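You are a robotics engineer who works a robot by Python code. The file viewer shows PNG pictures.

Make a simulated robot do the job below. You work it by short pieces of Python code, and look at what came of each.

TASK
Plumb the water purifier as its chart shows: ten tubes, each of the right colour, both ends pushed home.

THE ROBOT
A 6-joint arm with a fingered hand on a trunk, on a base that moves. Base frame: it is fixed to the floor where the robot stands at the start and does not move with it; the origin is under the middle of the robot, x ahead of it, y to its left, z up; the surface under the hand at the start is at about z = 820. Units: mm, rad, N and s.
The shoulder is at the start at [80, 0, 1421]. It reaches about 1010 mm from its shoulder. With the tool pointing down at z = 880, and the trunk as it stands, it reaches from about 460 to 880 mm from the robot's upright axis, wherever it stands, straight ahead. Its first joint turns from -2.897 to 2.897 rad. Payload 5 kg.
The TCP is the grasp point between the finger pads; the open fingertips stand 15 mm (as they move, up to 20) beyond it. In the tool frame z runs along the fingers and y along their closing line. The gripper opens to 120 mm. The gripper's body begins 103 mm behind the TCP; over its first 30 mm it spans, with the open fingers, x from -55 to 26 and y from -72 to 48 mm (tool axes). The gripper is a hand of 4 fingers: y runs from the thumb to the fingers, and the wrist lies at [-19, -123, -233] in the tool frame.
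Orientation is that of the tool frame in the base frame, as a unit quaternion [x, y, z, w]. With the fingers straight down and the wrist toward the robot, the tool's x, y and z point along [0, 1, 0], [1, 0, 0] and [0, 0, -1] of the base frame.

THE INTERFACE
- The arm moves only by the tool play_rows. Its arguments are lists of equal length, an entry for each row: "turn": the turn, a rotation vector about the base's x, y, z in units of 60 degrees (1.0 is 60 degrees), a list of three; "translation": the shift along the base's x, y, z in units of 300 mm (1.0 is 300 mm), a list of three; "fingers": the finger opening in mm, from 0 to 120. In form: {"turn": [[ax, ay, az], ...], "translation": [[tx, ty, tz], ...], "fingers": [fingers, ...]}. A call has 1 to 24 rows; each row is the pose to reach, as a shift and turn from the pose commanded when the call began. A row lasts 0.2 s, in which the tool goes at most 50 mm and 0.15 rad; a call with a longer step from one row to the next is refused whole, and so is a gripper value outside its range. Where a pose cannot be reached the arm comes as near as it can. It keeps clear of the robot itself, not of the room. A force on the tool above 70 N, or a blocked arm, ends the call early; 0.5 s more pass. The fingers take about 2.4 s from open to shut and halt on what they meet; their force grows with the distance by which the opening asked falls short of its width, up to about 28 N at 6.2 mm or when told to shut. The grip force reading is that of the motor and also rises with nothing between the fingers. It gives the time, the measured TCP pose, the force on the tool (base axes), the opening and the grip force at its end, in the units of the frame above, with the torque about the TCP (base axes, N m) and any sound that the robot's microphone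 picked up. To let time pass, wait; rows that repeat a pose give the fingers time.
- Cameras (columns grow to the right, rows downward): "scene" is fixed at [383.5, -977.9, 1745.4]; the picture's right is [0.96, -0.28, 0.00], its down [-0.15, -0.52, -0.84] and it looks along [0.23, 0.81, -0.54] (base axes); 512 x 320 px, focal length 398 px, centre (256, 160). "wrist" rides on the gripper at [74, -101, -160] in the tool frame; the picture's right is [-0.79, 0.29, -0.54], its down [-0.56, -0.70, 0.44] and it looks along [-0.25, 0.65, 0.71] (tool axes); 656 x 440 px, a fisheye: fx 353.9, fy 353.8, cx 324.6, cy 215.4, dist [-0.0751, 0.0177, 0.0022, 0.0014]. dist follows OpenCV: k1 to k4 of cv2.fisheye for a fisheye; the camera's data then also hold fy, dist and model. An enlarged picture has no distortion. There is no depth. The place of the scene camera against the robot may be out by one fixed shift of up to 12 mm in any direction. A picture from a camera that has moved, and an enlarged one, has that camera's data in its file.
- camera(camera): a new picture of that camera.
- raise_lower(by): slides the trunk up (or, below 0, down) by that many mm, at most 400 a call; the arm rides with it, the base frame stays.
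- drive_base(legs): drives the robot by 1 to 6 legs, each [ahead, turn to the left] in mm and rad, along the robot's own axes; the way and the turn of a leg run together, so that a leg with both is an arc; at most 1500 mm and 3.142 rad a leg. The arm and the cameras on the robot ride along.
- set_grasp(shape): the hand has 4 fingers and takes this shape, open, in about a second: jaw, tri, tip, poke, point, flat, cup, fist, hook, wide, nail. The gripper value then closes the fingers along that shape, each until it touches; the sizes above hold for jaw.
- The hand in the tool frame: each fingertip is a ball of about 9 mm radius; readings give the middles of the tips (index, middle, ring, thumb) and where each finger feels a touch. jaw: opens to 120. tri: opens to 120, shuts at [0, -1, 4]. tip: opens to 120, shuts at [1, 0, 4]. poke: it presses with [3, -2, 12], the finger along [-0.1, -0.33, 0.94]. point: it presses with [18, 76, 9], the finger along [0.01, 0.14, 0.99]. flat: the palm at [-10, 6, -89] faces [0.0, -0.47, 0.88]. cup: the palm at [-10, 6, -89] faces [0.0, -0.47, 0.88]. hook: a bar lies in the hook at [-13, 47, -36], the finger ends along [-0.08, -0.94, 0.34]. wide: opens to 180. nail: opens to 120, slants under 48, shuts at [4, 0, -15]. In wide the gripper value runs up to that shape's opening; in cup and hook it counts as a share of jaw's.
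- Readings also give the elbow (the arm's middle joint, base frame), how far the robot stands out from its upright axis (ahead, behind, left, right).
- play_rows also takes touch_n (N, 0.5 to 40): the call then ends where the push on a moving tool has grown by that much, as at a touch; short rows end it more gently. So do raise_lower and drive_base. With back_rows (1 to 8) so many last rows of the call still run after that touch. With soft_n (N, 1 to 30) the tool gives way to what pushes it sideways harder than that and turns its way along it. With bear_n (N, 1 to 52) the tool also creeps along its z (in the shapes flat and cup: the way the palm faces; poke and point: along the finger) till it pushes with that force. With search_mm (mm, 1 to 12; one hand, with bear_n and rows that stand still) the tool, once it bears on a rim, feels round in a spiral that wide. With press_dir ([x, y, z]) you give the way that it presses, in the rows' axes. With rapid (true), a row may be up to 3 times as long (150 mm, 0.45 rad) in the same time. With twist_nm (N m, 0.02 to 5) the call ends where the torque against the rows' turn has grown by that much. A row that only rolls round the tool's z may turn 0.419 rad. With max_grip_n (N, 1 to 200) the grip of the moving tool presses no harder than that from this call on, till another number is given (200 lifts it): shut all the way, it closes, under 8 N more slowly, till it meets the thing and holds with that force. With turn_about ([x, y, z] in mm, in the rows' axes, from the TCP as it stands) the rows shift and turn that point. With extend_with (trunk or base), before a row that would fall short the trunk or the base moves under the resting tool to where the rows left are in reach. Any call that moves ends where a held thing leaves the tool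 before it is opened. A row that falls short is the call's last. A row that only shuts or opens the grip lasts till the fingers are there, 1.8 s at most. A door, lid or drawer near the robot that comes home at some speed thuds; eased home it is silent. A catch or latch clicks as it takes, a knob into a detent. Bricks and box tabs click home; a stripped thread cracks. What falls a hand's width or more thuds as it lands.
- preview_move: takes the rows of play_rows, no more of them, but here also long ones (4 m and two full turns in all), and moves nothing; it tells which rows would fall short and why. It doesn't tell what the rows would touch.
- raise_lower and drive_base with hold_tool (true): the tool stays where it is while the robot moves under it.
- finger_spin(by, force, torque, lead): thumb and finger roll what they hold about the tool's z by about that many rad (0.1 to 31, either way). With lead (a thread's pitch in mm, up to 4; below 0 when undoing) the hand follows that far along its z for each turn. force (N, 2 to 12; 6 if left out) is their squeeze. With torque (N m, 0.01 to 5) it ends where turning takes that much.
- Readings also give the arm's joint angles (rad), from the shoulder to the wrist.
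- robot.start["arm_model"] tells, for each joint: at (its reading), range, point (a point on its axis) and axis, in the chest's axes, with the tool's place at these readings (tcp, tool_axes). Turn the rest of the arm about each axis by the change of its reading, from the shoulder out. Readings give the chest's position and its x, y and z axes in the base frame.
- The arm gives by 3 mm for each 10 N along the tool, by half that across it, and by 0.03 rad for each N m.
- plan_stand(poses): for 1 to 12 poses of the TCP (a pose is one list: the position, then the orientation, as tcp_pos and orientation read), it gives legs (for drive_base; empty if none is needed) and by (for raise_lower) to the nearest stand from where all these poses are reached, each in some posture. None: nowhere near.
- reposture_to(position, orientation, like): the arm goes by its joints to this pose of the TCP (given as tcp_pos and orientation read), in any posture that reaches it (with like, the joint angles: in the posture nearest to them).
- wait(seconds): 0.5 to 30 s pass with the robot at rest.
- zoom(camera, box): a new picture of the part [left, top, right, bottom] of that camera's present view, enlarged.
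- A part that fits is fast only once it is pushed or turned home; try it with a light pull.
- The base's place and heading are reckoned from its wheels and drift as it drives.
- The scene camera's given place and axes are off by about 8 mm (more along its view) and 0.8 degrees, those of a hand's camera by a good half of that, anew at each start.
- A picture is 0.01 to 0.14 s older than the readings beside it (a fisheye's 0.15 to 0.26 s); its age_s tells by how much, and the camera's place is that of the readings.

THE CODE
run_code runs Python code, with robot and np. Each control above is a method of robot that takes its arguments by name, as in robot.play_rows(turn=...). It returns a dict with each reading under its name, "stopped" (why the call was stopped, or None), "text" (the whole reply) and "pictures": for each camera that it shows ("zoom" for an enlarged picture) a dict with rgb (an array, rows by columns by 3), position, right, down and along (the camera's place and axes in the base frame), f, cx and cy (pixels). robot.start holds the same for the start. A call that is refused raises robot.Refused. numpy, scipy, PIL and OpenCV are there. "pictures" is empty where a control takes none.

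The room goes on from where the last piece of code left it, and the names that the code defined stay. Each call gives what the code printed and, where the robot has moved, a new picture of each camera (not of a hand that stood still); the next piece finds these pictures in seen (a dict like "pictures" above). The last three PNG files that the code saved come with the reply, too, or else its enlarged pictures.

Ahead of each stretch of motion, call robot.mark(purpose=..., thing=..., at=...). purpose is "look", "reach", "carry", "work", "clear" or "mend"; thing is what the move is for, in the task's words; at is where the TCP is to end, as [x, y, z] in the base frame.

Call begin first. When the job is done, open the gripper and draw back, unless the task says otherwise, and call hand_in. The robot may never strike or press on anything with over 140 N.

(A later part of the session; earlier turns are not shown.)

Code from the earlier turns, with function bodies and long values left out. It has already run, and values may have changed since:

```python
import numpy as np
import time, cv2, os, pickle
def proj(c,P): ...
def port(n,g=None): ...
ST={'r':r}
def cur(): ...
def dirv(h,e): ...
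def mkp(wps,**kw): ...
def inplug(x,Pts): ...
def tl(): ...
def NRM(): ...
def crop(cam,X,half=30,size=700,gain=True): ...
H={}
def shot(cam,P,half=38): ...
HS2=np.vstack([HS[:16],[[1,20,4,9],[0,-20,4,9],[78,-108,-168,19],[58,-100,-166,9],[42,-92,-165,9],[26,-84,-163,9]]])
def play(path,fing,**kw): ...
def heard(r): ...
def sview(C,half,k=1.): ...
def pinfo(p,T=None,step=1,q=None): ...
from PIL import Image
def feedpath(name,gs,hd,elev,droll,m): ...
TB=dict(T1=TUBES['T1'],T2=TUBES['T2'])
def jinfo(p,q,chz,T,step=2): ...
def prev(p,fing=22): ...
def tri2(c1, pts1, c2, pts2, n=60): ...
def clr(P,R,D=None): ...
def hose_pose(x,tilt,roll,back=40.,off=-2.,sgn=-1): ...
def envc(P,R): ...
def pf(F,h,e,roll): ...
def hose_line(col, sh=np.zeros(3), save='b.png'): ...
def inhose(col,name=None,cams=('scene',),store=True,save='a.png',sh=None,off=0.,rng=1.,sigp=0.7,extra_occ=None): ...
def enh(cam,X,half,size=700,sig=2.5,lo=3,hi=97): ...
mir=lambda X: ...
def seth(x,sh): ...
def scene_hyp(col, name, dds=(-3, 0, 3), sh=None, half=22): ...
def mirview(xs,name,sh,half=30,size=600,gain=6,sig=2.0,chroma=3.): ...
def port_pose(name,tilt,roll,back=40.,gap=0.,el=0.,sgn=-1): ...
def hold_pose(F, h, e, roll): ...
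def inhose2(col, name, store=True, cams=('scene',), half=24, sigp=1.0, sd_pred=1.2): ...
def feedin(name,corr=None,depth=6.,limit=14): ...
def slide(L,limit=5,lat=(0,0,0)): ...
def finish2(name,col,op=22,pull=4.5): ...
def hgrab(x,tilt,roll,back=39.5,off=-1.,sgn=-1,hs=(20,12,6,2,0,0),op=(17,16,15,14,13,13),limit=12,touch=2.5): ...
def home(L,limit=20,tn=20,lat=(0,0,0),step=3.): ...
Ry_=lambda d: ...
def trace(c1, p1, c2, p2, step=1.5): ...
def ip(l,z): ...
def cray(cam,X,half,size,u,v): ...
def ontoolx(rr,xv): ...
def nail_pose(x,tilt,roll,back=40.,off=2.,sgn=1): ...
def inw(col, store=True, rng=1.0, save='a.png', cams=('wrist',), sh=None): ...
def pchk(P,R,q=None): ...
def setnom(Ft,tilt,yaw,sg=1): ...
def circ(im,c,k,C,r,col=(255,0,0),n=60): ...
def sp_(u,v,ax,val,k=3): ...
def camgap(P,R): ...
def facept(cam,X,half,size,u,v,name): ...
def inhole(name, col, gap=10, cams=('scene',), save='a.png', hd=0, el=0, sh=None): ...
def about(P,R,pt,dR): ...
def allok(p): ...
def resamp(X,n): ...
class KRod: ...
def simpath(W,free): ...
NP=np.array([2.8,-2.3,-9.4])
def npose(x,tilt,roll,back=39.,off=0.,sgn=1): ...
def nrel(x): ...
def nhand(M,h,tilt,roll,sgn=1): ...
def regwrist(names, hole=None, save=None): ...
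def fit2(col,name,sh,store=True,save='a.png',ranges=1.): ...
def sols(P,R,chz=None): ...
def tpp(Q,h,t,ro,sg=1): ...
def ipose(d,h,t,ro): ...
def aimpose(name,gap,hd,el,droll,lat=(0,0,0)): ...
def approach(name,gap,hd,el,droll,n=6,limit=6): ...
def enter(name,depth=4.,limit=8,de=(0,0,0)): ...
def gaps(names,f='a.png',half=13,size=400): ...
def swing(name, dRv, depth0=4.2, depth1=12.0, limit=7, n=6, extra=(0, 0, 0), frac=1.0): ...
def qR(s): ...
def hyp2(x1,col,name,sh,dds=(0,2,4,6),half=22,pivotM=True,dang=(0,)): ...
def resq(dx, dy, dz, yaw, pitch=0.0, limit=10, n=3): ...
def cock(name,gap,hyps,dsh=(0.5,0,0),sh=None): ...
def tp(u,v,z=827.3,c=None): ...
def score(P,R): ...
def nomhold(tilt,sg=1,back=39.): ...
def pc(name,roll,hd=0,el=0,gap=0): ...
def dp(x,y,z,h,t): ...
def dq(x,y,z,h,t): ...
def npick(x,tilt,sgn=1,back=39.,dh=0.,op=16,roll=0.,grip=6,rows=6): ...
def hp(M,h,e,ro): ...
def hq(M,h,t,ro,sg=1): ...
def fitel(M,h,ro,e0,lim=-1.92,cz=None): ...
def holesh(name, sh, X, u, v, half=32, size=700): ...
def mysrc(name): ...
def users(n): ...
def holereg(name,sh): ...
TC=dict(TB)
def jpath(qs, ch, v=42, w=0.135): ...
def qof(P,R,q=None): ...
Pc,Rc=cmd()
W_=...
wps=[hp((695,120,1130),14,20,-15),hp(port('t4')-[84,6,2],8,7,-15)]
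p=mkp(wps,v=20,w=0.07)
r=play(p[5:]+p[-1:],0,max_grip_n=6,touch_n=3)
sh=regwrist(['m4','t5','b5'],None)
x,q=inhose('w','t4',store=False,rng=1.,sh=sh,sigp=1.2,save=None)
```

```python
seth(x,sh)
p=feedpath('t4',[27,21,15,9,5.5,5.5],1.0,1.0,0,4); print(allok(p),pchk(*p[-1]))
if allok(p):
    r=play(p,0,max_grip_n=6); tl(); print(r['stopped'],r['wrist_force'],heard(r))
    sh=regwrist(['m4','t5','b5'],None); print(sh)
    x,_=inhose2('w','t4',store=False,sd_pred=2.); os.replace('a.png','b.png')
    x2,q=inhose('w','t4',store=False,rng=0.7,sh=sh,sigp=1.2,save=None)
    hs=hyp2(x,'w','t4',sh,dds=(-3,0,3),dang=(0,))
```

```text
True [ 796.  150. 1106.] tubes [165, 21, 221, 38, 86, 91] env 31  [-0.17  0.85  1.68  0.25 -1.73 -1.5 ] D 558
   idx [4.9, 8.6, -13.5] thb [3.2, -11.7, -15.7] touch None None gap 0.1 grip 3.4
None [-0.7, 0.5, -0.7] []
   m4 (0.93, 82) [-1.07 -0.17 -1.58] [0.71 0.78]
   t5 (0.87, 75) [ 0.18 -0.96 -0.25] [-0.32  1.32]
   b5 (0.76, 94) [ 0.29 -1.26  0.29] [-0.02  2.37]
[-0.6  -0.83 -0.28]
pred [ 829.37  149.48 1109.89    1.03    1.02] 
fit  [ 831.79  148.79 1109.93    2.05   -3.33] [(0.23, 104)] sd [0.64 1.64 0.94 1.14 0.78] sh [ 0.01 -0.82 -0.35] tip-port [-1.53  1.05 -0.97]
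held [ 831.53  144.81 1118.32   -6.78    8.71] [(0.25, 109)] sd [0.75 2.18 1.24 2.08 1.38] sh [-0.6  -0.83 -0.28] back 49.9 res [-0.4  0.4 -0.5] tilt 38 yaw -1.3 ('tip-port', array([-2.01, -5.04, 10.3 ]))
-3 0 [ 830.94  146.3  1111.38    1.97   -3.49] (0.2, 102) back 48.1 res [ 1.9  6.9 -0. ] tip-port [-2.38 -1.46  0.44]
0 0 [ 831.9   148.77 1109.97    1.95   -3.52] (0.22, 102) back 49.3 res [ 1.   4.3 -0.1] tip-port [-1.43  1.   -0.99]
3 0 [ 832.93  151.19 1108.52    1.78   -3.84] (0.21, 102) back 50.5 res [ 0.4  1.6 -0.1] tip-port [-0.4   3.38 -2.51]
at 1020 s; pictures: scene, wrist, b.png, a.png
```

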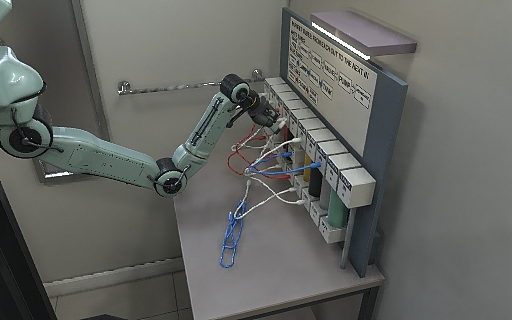

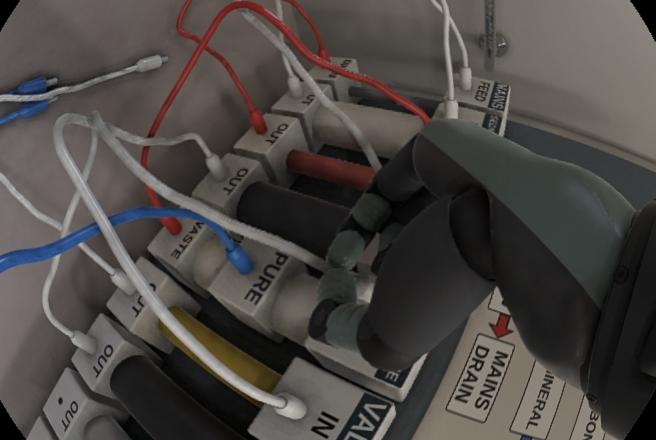

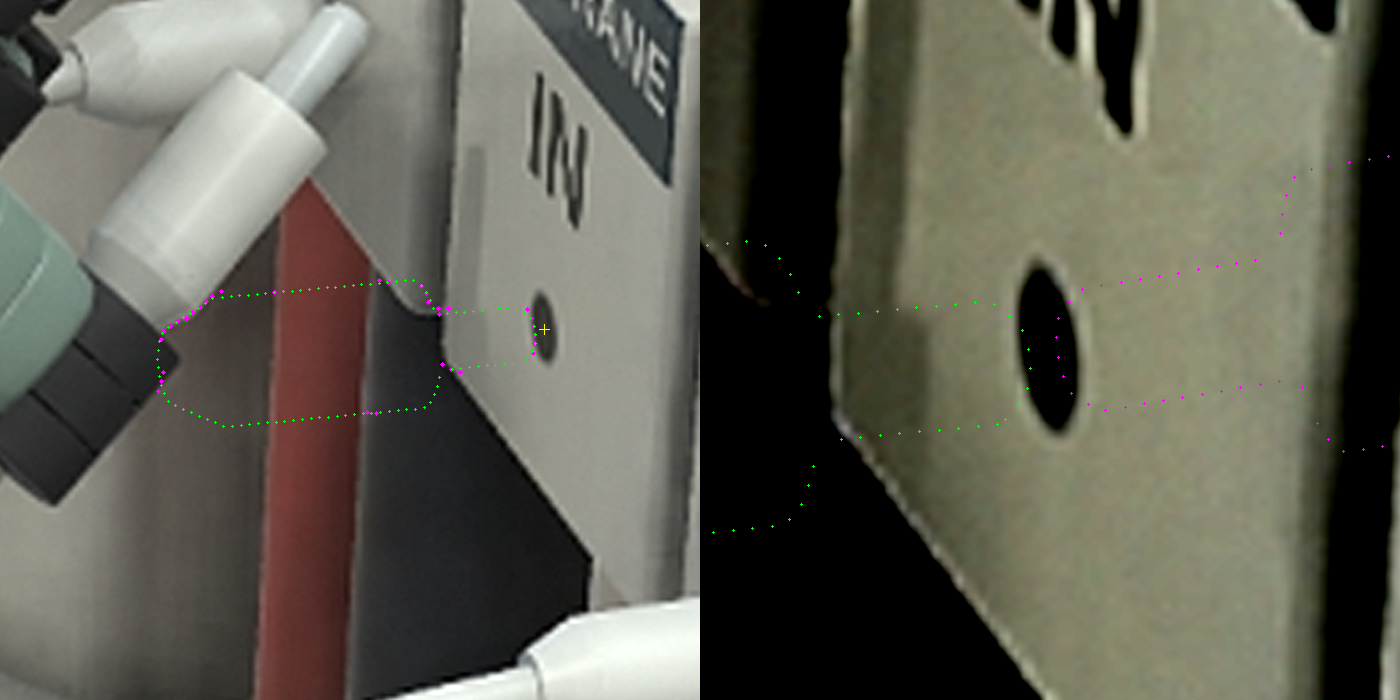

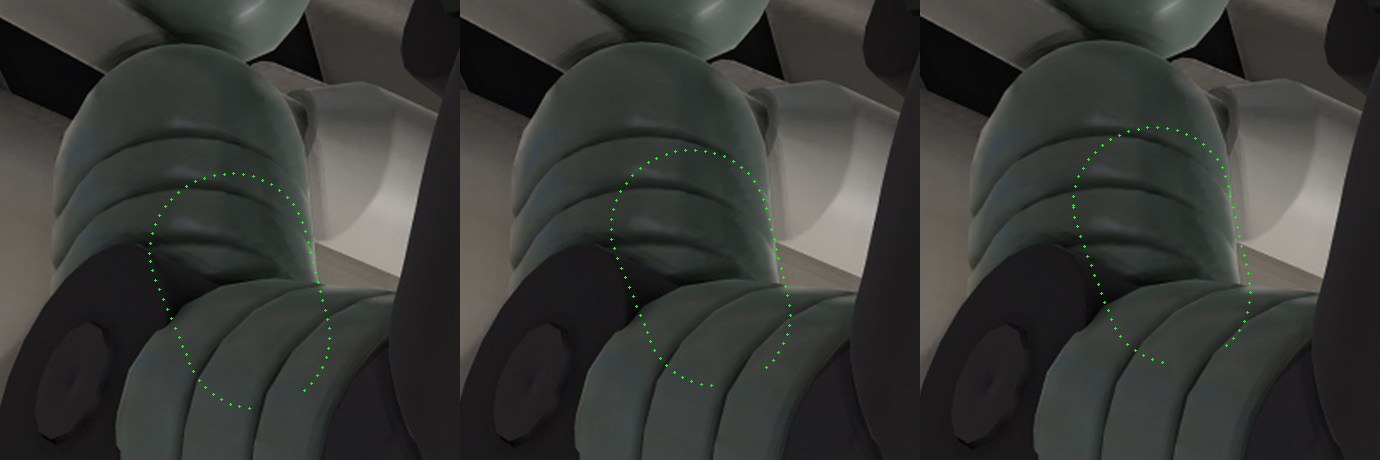

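```python
P,R=cur(); M=P+R@NP
def seed(hd,el,back=40.):
    P,R=cur(); a=dirv(hd,el); H['at']=R.T@a; H['Ft']=NP+back*H['at']
seed(10,40)
x,q=inhose('w','t4',store=False,rng=1.3,sh=sh,sigp=1.5,save='b.png')
hs=hyp2(x,'w','t4',sh,dds=(-3,0,3),dang=(-4,3))
print('hand tilt to axis',np.degrees(np.arcsin((R.T@NRM())[2])))
```

```text
held [ 817.35  159.06 1136.55   21.01   39.3 ] [(0.86, 108)] sd [0.64 1.74 0.97 1.19 1.  ] sh [-0.6  -0.83 -0.28] back 43.4 res [ 0.5  2.9 -5. ] tilt 1 yaw 11.5 ('tip-port', array([-19.77,  14.66,  35.19]))
-3 -4 [ 816.58  156.55 1138.02   17.6    42.33] (0.85, 109) back 43.2 res [ 0.5  3.  -5.2] tip-port [-20.78  11.4   37.2 ]
-3 3 [ 816.32  156.52 1137.77   23.77   37.32] (0.89, 107) back 42.4 res [ 1.9  7.7 -3.8] tip-port [-20.73  12.71  36.03]
0 -4 [ 817.54  159.08 1136.7    17.62   42.34] (0.85, 109) back 43.6 res [ 0.1  0.2 -6.1] tip-port [-19.82  13.93  35.89]
0 3 [ 817.29  159.02 1136.43   23.73   37.29] (0.9, 107) back 43.1 res [ 1.2  5.  -4.6] tip-port [-19.75  15.2   34.69]
3 -4 [ 818.47  161.58 1135.33   17.61   42.34] (0.87, 109) back 43.9 res [-0.3 -2.6 -7. ] tip-port [-18.9   16.43  34.52]
3 3 [ 818.2   161.52 1135.04   23.74   37.3 ] (0.9, 107) back 43.7 res [ 0.4  2.3 -5.5] tip-port [-18.84  17.7   33.3 ]
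hand tilt to axis 44.480256110743184
at 1020 s; pictures: b.png, a.png
```

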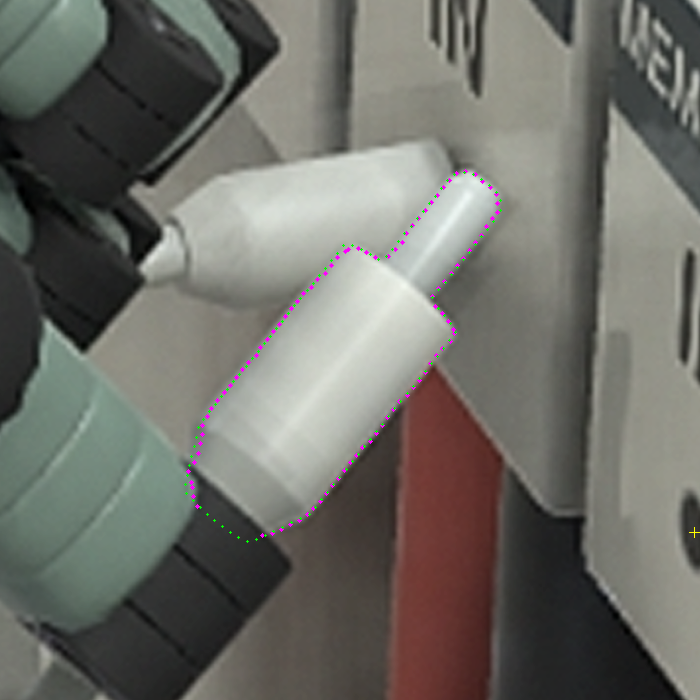

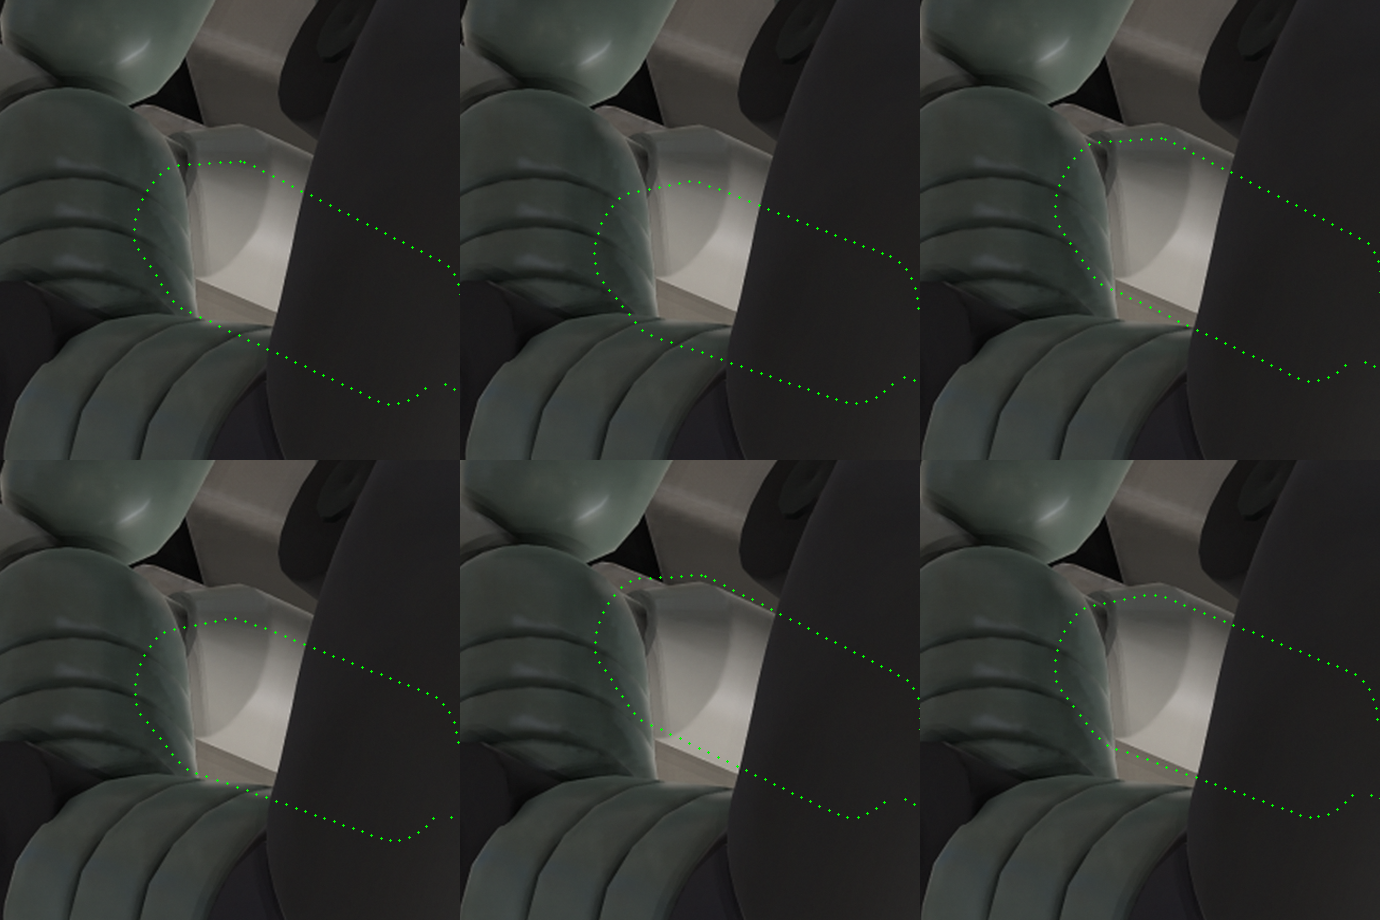

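```python
x=0.5*(hs[2]+hs[4]); x[3:]=[19.5,40.5]; seth(x,sh); print(H['Ft'],H['at'])
for hd,el in ((19,40),(12,30),(10,24),(10,18),(4,22),(4,16),(10,12)):
    P1,R1=aimpose('t4',-1.5,hd,el,0); P1=P1+H['b']+[2.5,0,0]
    print(hd,el,'tilt-to-axis %.0f'%np.degrees(np.arcsin((R1.T@NRM())[2])),'env',envc(P1,R1),clr(P1,R1),[sols(P1,R1,cz)[:1] for cz in (1290,1350,1400)])
```

```text
[-39.16   5.66  -8.49] [-0.98  0.17  0.01]
19 40 tilt-to-axis 44 env 8 [169, 31, 198, 13, 89, 51] [[[-0.14, 0.82, 1.59, 0.27, -1.63, -1.54, 163]], [[-0.14, 0.73, 1.57, 0.27, -1.52, -1.57, 163]], [[-0.14, 0.66, 1.53, 0.27, -1.42, -1.6, 163]]]
12 30 tilt-to-axis 32 env 4 [166, 24, 203, 16, 89, 61] [[[-0.16, 0.94, 1.46, 0.24, -1.77, -1.41, 158]], [[-0.16, 0.84, 1.45, 0.23, -1.67, -1.44, 158]], [[-0.16, 0.77, 1.42, 0.23, -1.57, -1.46, 158]]]
10 24 tilt-to-axis 26 env 2 [165, 22, 207, 20, 90, 67] [[[-0.16, 1.01, 1.36, 0.23, -1.83, -1.36, 155]], [[-0.16, 0.91, 1.36, 0.23, -1.74, -1.39, 155]], [[-0.16, 0.84, 1.34, 0.22, -1.65, -1.41, 155]]]
10 18 tilt-to-axis 21 env 1 [165, 23, 210, 23, 92, 72] [[[-0.16, 1.08, 1.24, 0.22, -1.89, -1.35, 133]], [[-0.16, 0.99, 1.24, 0.22, -1.8, -1.37, 133]], [[-0.16, 0.92, 1.23, 0.22, -1.72, -1.39, 133]]]
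4 22 tilt-to-axis 22 env -1 [160, 17, 206, 25, 87, 69] [[[-0.16, 1.02, 1.33, 0.23, -1.83, -1.26, 150]], [[-0.16, 0.93, 1.33, 0.23, -1.74, -1.28, 150]], [[-0.16, 0.86, 1.31, 0.22, -1.66, -1.3, 150]]]
4 16 tilt-to-axis 17 env -2 [161, 18, 210, 28, 88, 75] [[[-0.17, 1.1, 1.2, 0.23, -1.88, -1.24, 128]], [[-0.17, 1.0, 1.21, 0.23, -1.8, -1.26, 128]], [[-0.17, 0.94, 1.2, 0.22, -1.72, -1.28, 128]]]
10 12 tilt-to-axis 15 env -1 [165, 24, 213, 26, 93, 78] [[[-0.17, 1.16, 1.09, 0.22, -1.93, -1.34, 110]], [[-0.17, 1.07, 1.1, 0.21, -1.85, -1.36, 110]], [[-0.17, 1.0, 1.09, 0.21, -1.77, -1.38, 110]]]
at 1020 s; pictures: none, as the robot has not moved
```

```python
robot.mark(purpose='mend',thing='aim the pivoted plug at MEMBRANE IN',at=aimpose('t4',6,12,30,0)[0].round().tolist())
approach('t4',7,12,30,0,n=7,limit=8)
sh=regwrist(['m4','t5','b5'],None); print(sh)
x,q=inhose('w','t4',store=False,rng=1.,sh=sh,sigp=2.5,save='b.png')
hs=hyp2(x,'w','t4',sh,dds=(-2,0.5,3),dang=(-4,2))
```

```text
path ok True cam 202.5 tubes [167, 28, 201, 13, 89, 58]
   idx [6.0, 8.4, -13.8] thb [3.2, -11.7, -15.7] touch None None gap 0.1 grip 3.1
None [0.5, 0.1, 0.0] []
   m4 (0.72, 82) [ 1.44 -0.17  1.46] [0.6  0.63]
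   t5 (0.86, 76) [ 1.09 -0.69  2.14] [-0.41  1.28]
   b5 (0.58, 91) [ 2.21 -0.55  1.71] [-0.15  1.93]
[ 1.54 -0.49  1.92]
held [ 825.64  144.71 1101.71   15.02   30.45] [(0.83, 107)] sd [0.91 2.37 1.38 1.13 0.91] sh [ 1.54 -0.49  1.92] back 42.4 res [ 0.9  4.  -3.6] tilt -1 yaw 12.0 ('tip-port', array([-9.96, -0.44, -1.4 ]))
-2 -4 [ 825.16  143.09 1102.79   11.6    33.14] (0.81, 108) back 42.4 res [ 0.6  3.1 -3.9] tip-port [-10.61  -2.83   0.23]
-2 2 [ 824.88  143.08 1102.59   16.72   29.19] (0.84, 106) back 41.7 res [ 1.8  7.1 -2.7] tip-port [-10.67  -1.69  -0.78]
0.5 -4 [ 825.93  145.14 1101.59   11.63   33.16] (0.85, 108) back 42.7 res [ 0.3  0.8 -4.6] tip-port [-9.84 -0.77 -0.97]
0.5 2 [ 825.68  145.12 1101.39   16.67   29.15] (0.83, 106) back 42.3 res [ 1.2  4.8 -3.4] tip-port [-9.86  0.34 -2.  ]
3 -4 [ 826.71  147.19 1100.39   11.64   33.17] (0.83, 108) back 43.1 res [ 0.  -1.6 -5.4] tip-port [-9.07  1.28 -2.17]
3 2 [ 826.47  147.17 1100.19   16.66   29.14] (0.83, 106) back 42.9 res [ 0.7  2.5 -4.1] tip-port [-9.08  2.39 -3.19]
at 1021 s; pictures: scene, wrist, b.png, a.png
```

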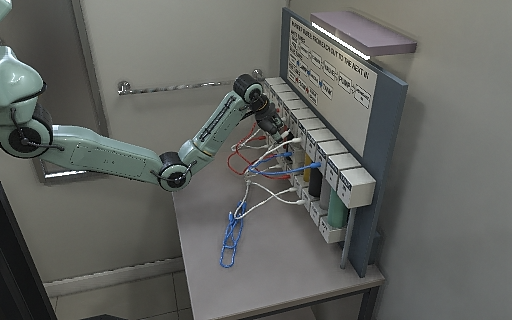

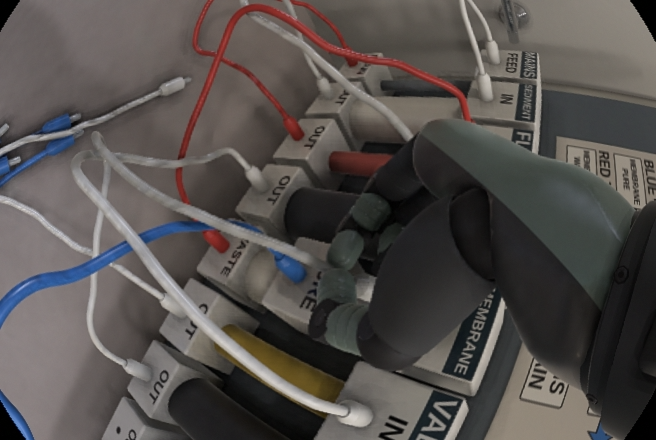

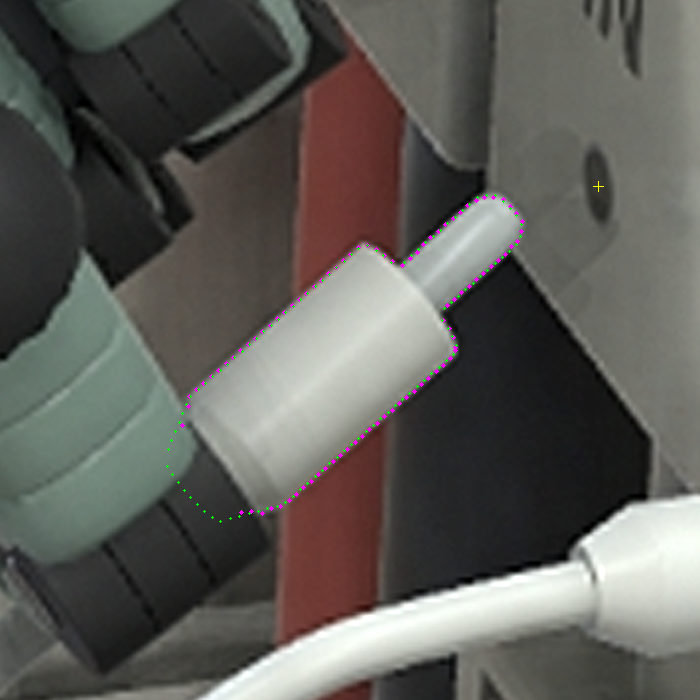

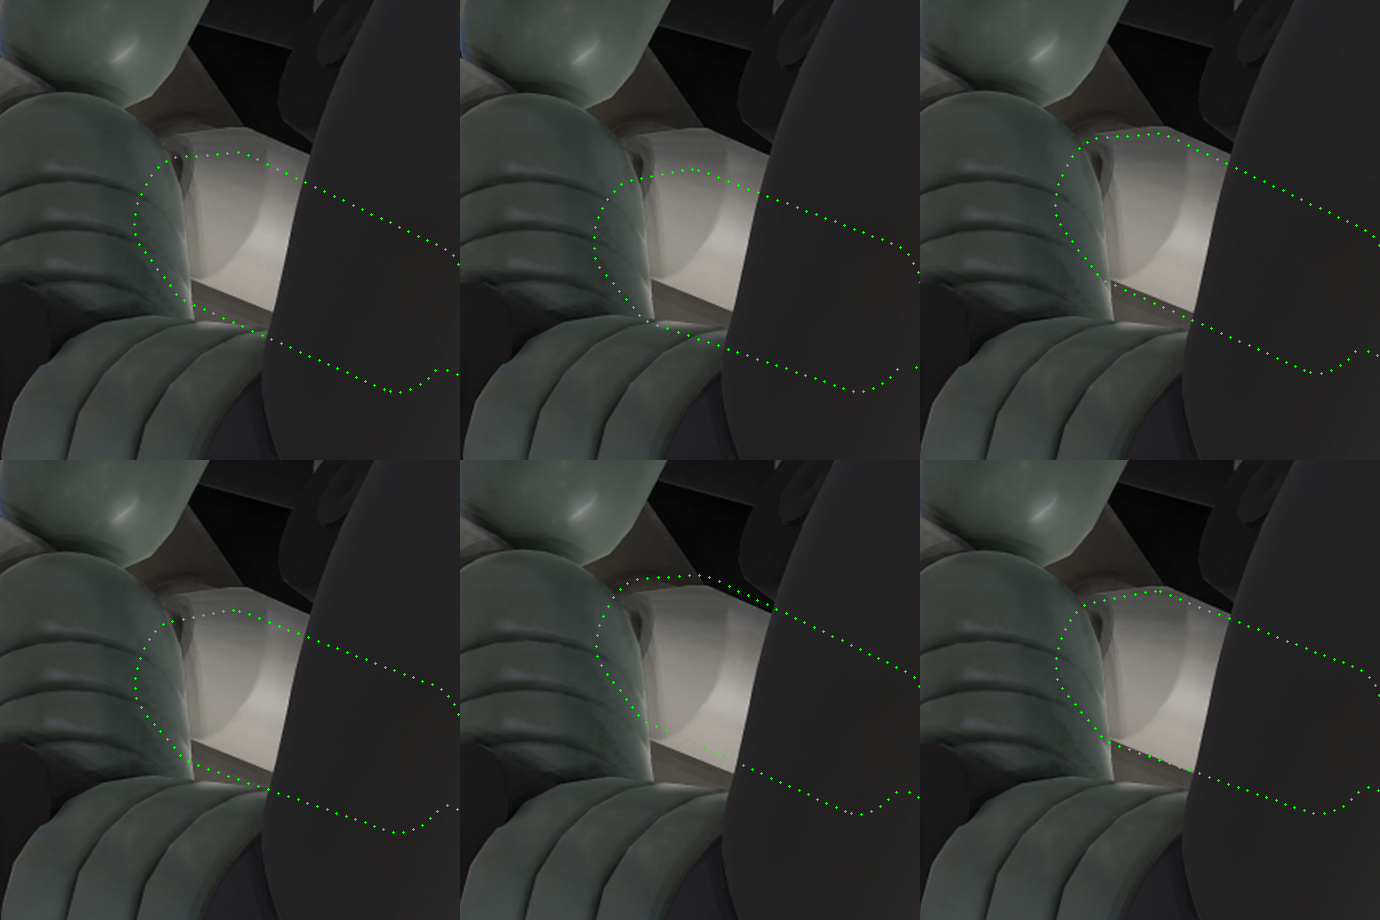

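```python
P,R=cur(); W_=HS2[:,:3]@R.T+P+sh
for i in (6,7,8,9): print(i,W_[i].round(),'reach x %.0f'%(W_[i,0]+HS2[i,3]))
print((np.array(ST['r']['fingertips'])@R.T+P+sh).round())
X=W_[8]; c=shot('scene',X,45); m=proj(c,X)[0]; k=c['f']/np.linalg.norm(X-c['position']); sc=900/(2*45*k); Mx=np.array([[sc,0,450-sc*m[0]],[0,sc,450-sc*m[1]]])
im=cv2.warpAffine(c['rgb'],Mx,(900,900),flags=cv2.INTER_CUBIC); im=np.clip(im.astype(float)*1.8,0,255).astype(np.uint8)
for i in (6,7,8,9):
    u=proj(c,W_[i])[0]@Mx[:,:2].T+Mx[:,2]; cv2.circle(im,(int(u[0]),int(u[1])),int(HS2[i,3]*10),(255,255,0),1)
for dy in (-10,0,10):
    L_=np.array([[847.3,X[1]+dy,z] for z in (1095,1165)]); u=proj(c,L_)@Mx[:,:2].T+Mx[:,2]; cv2.line(im,tuple(u[0].astype(int)),tuple(u[1].astype(int)),(0,255,0),1)
Image.fromarray(im).save('a.png')
```

```text
6 [ 803.  187. 1092.] reach x 814
7 [ 794.  159. 1101.] reach x 805
8 [ 821.  178. 1116.] reach x 833
9 [ 806.  150. 1128.] reach x 818
[[ 789.  149. 1077.]
 [ 775.  154. 1129.]
 [ 787.  154. 1149.]
 [ 787.  131. 1086.]]
at 1021 s; pictures: a.png
```

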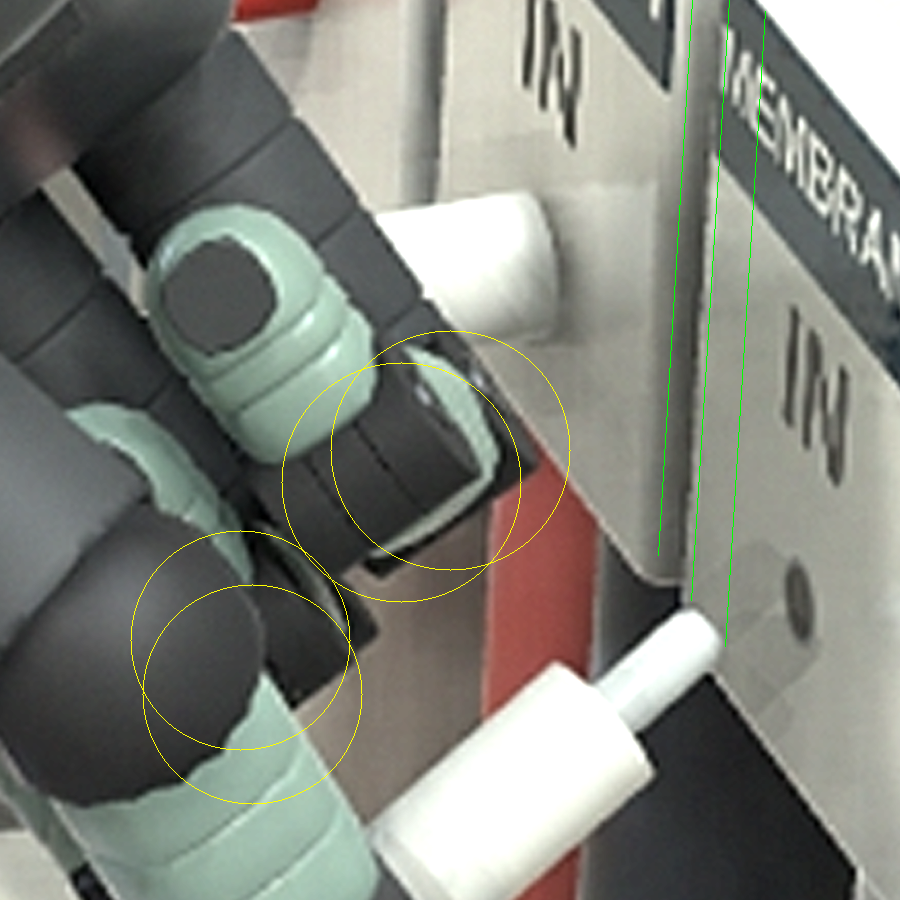

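```python
x=0.6*hs[2]+0.25*hs[4]+0.15*hs[5]; print(x); seth(x,sh)
approach('t4',4,12,21,0,n=6,limit=8)
sh=regwrist(['m4','t5','b5'],None); print(sh)
x,q=inhose('w','t4',store=False,rng=0.7,sh=sh,sigp=2.5,save='b.png')
hs=hyp2(x,'w','t4',sh,dds=(-0.5,1.5,3.5),dang=(-4,0))
```

```text
[ 826.21  145.96 1101.08   12.38   32.56]
 path ok True cam 185.5 tubes [166, 27, 207, 18, 93, 68]
   idx [6.0, 8.4, -13.8] thb [3.2, -11.7, -15.7] touch None None gap 0.1 grip 3.6
None [0.4, -0.6, -1.1] []
   m4 (0.57, 86) [ 1.25 -0.14  0.93] [0.44 0.87]
   t5 (0.86, 81) [ 1.37 -1.    1.77] [-0.35  1.48]
   b5 (0.18, 90) [0.77 2.39 0.37] [0.72 0.1 ]
[-0.28 -0.77  2.79]
held [ 828.89  142.27 1105.92   15.02   23.07] [(0.72, 98)] sd [0.95 2.44 1.41 0.92 0.75] sh [-0.28 -0.77  2.79] back 43.2 res [ 1.2  3.5 -5.6] tilt -5 yaw 10.7 ('tip-port', array([-5.93, -2.68,  1.23]))
-0.5 -4 [ 828.84  141.84 1106.19   11.78   25.61] (0.71, 101) back 43.2 res [ 0.8  1.2 -6.2] tip-port [-6.07 -3.86  2.05]
-0.5 0 [ 828.75  141.85 1106.15   15.1    23.15] (0.74, 99) back 43.0 res [ 1.3  3.9 -5.5] tip-port [-6.09 -3.09  1.47]
1.5 -4 [ 829.5   143.48 1105.26   11.86   25.69] (0.72, 101) back 43.7 res [ 0.7 -0.7 -6.8] tip-port [-5.42 -2.2   1.14]
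1.5 0 [ 829.43  143.48 1105.22   15.12   23.17] (0.78, 100) back 43.6 res [ 1.   2.1 -6.1] tip-port [-5.41 -1.44  0.55]
3.5 -4 [ 830.16  145.12 1104.33   11.89   25.72] (0.73, 101) back 44.1 res [ 0.5 -2.5 -7.4] tip-port [-4.77 -0.55  0.22]
3.5 0 [ 830.03  145.13 1104.25   15.13   23.18] (0.78, 100) back 44.2 res [ 0.7  0.3 -6.6] tip-port [-4.81  0.2  -0.42]
at 1023 s; pictures: scene, wrist, b.png, a.png
```

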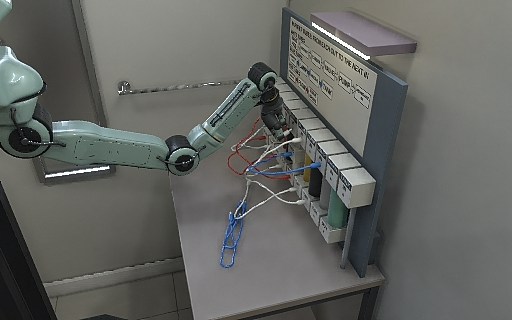

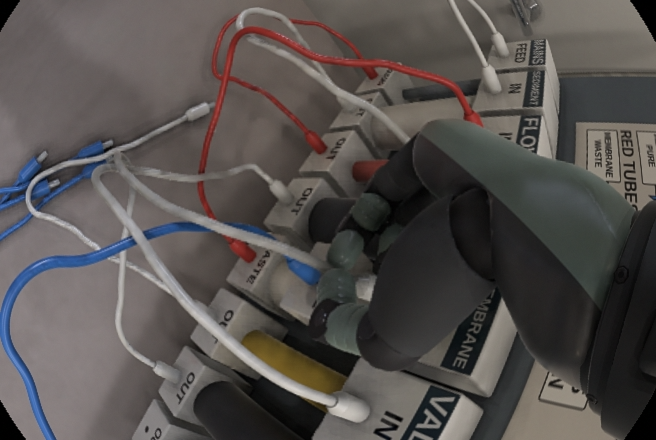

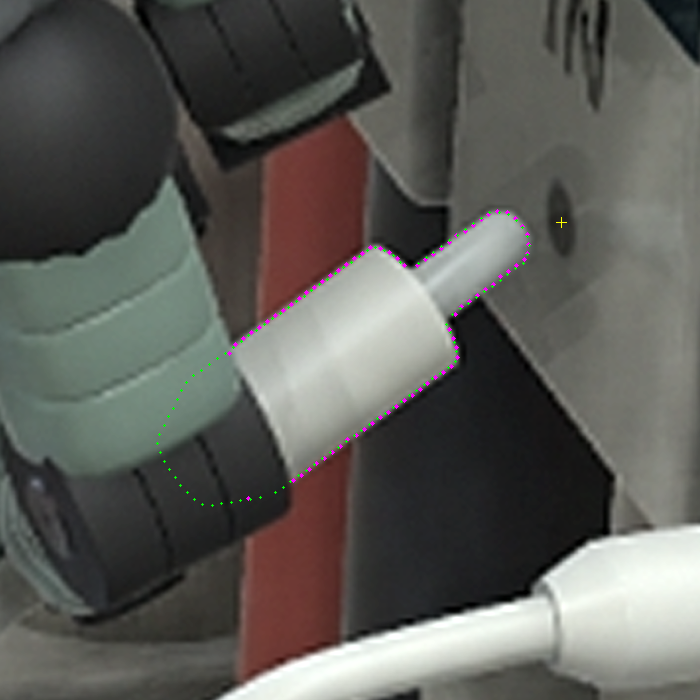

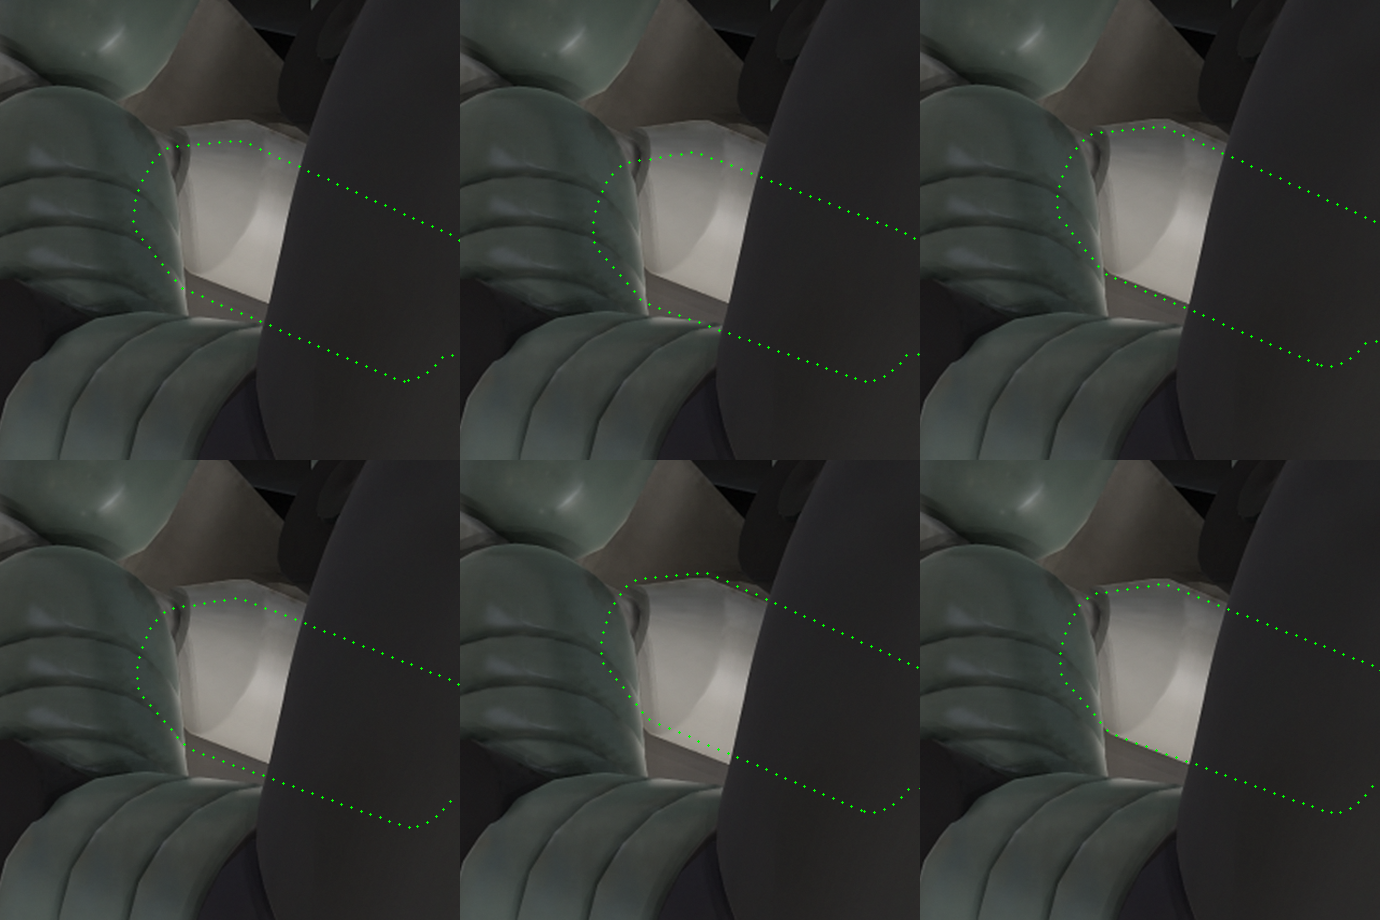

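```python
x=0.7*hs[5]+0.2*hs[4]+0.1*hs[2]; print(x); seth(x,sh)
robot.mark(purpose='work',thing='white tube end into MEMBRANE IN',at=(cur()[0]+[18,10,20]).round().tolist())
enter('t4',3.8,limit=8,de=(0,0,-0.4))
Image.fromarray(crop('scene',port('t4')+[-14,0,0],28,900)).save('a.png'); print(ST['r']['ft_torque'])
```

```text
[ 830.    144.96 1104.37   14.16   23.94]
   idx [6.1, 8.1, -14.0] thb [3.2, -11.7, -15.7] touch None None gap 0.1 grip 8.1
None [-2.8, -1.4, -0.5] []
[0.0, -0.07, 0.02]
at 1024 s; pictures: scene, wrist, a.png
```

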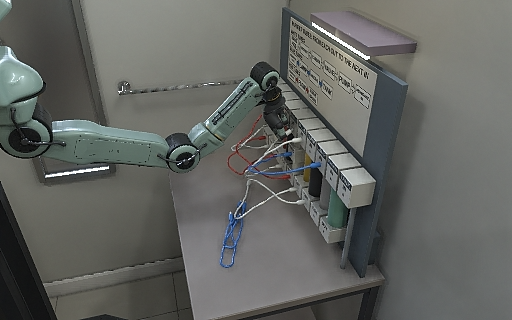

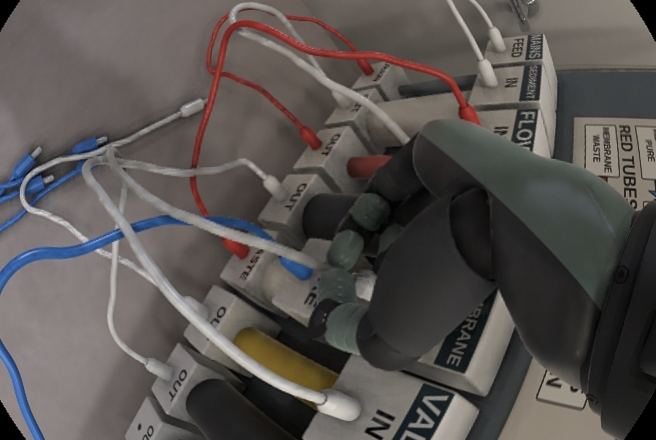

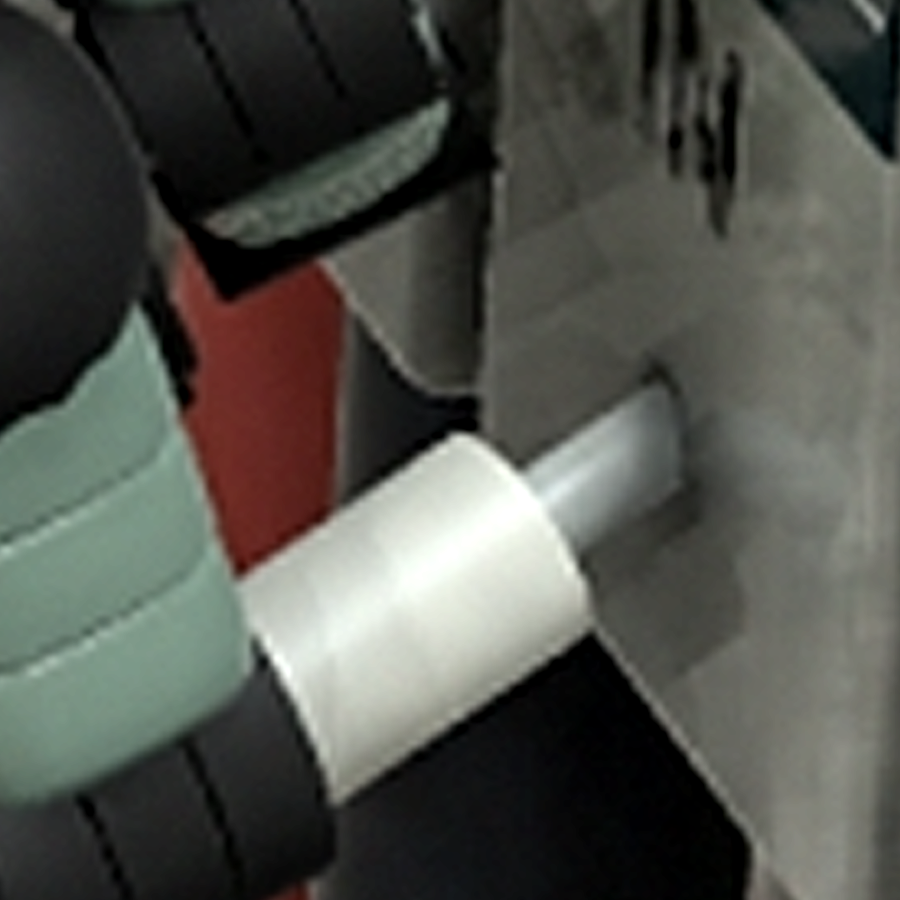

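```python
swing('t4',[0,-8,0],3.8,9.5,limit=8,n=9,frac=0.95)
x=inhole('t4','w',gap=9,hd=0,el=2); print(ST['r']['ft_torque']); P,R=cur(); print('pocket',inplug(np.r_[port('t4'),0.25,0],P+R@NP),'env',envc(P,R))
```

```text
ok True cam [182.4, 185.2, 187.9, 190.6, 193.2, 195.8, 198.3, 198.4, 198.4] shift [ 0.   12.07 21.91] -0.765648432529634
   idx [5.1, 7.7, -13.7] thb [2.6, -10.5, -16.3] touch None None gap 0.1 grip 7.4
None [-1.4, 0.1, -2.1] []
in hole [ 839.62  149.16 1111.49   -5.25   -7.  ] [(0.77, 77)] sd [0.52 0.55 0.36 3.34 1.7 ] gap 7.5
[0.01, -0.01, 0.03]
pocket [[-47.5    0.88  -0.85]] env 5
at 1026 s; pictures: scene, wrist, a.png
```

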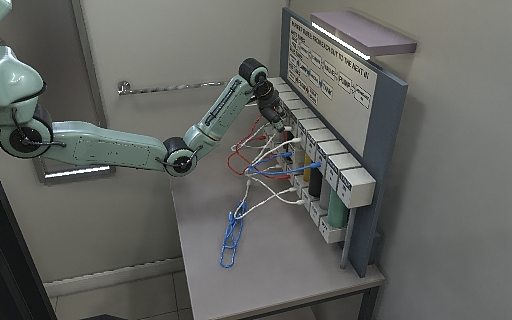

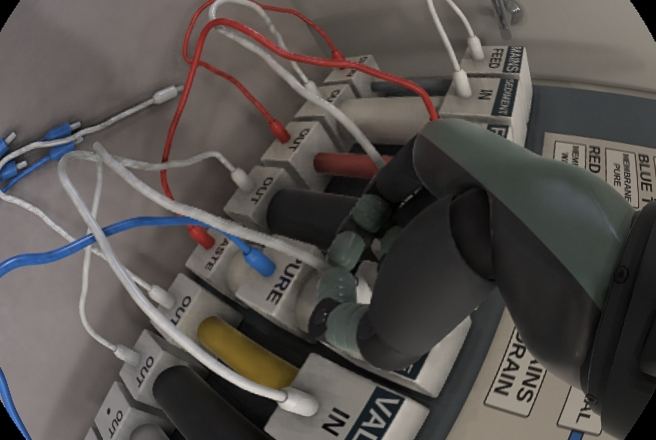

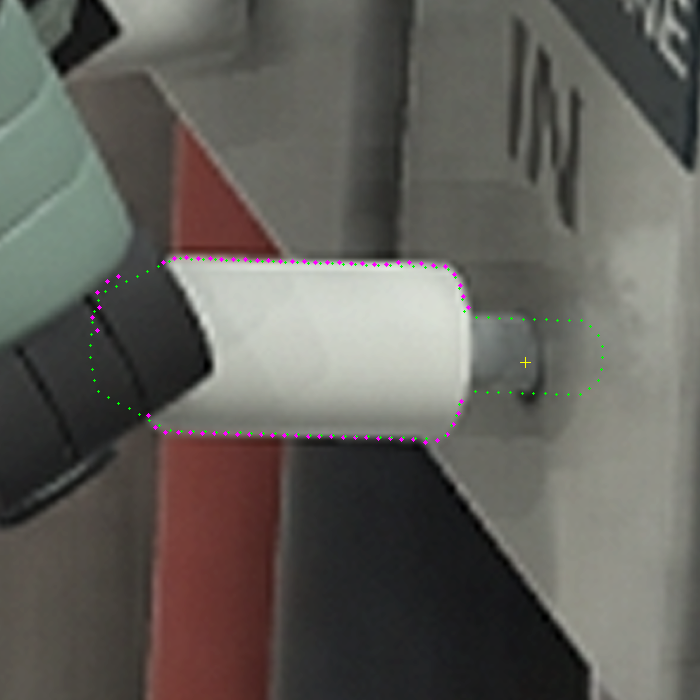

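```python
P,R=cur(); print('tilt-to-axis',np.degrees(np.arcsin((R.T@NRM())[2])),'yaw',np.degrees(NRM()@R[:,1]))
resq(2.0,-2.2,-5.5,0,pitch=-9,limit=8,n=4)
x=inhole('t4','w',gap=7,hd=0,el=0); P,R=cur(); print('tilt-to-axis',np.degrees(np.arcsin((R.T@NRM())[2])),'pocket',inplug(np.r_[port('t4'),0.25,0],P+R@NP),'env',envc(P,R)); os.replace('a.png','b.png')
sh=regwrist(['m4','t5'],None); g_=(port('t4')-x[:3])@NRM(); cock('t4',g_,((-4,0),(0,0),(4,0),(-4,-4),(0,-4),(4,4)),dsh=(0,0,0),sh=sh)
```

```text
tilt-to-axis 28.93636826497707 yaw 8.527361019327785
 ok True 10 201.5 [163, 18, 218, 33, 88, 85]
   idx [5.1, 7.7, -13.7] thb [2.6, -10.5, -16.3] touch None None gap 0.1 grip 8.0
None [-3.1, 0.6, -0.9] []
in hole [ 838.83  148.11 1111.3     1.92   -6.43] [(0.91, 76)] sd [0.42 0.48 0.29 2.17 1.2 ] gap 8.3
tilt-to-axis 38.04322684966535 pocket [[-45.61  -2.57  -5.15]] env 11
   m4 (0.81, 84) [-0.44  1.63  0.05] [0.97 1.32]
   t5 (0.88, 75) [0.61 0.4  0.81] [-0.12  2.19]
[-2.68  0.8   2.24]
at 1027 s; pictures: scene, wrist, b.png, a.png
```

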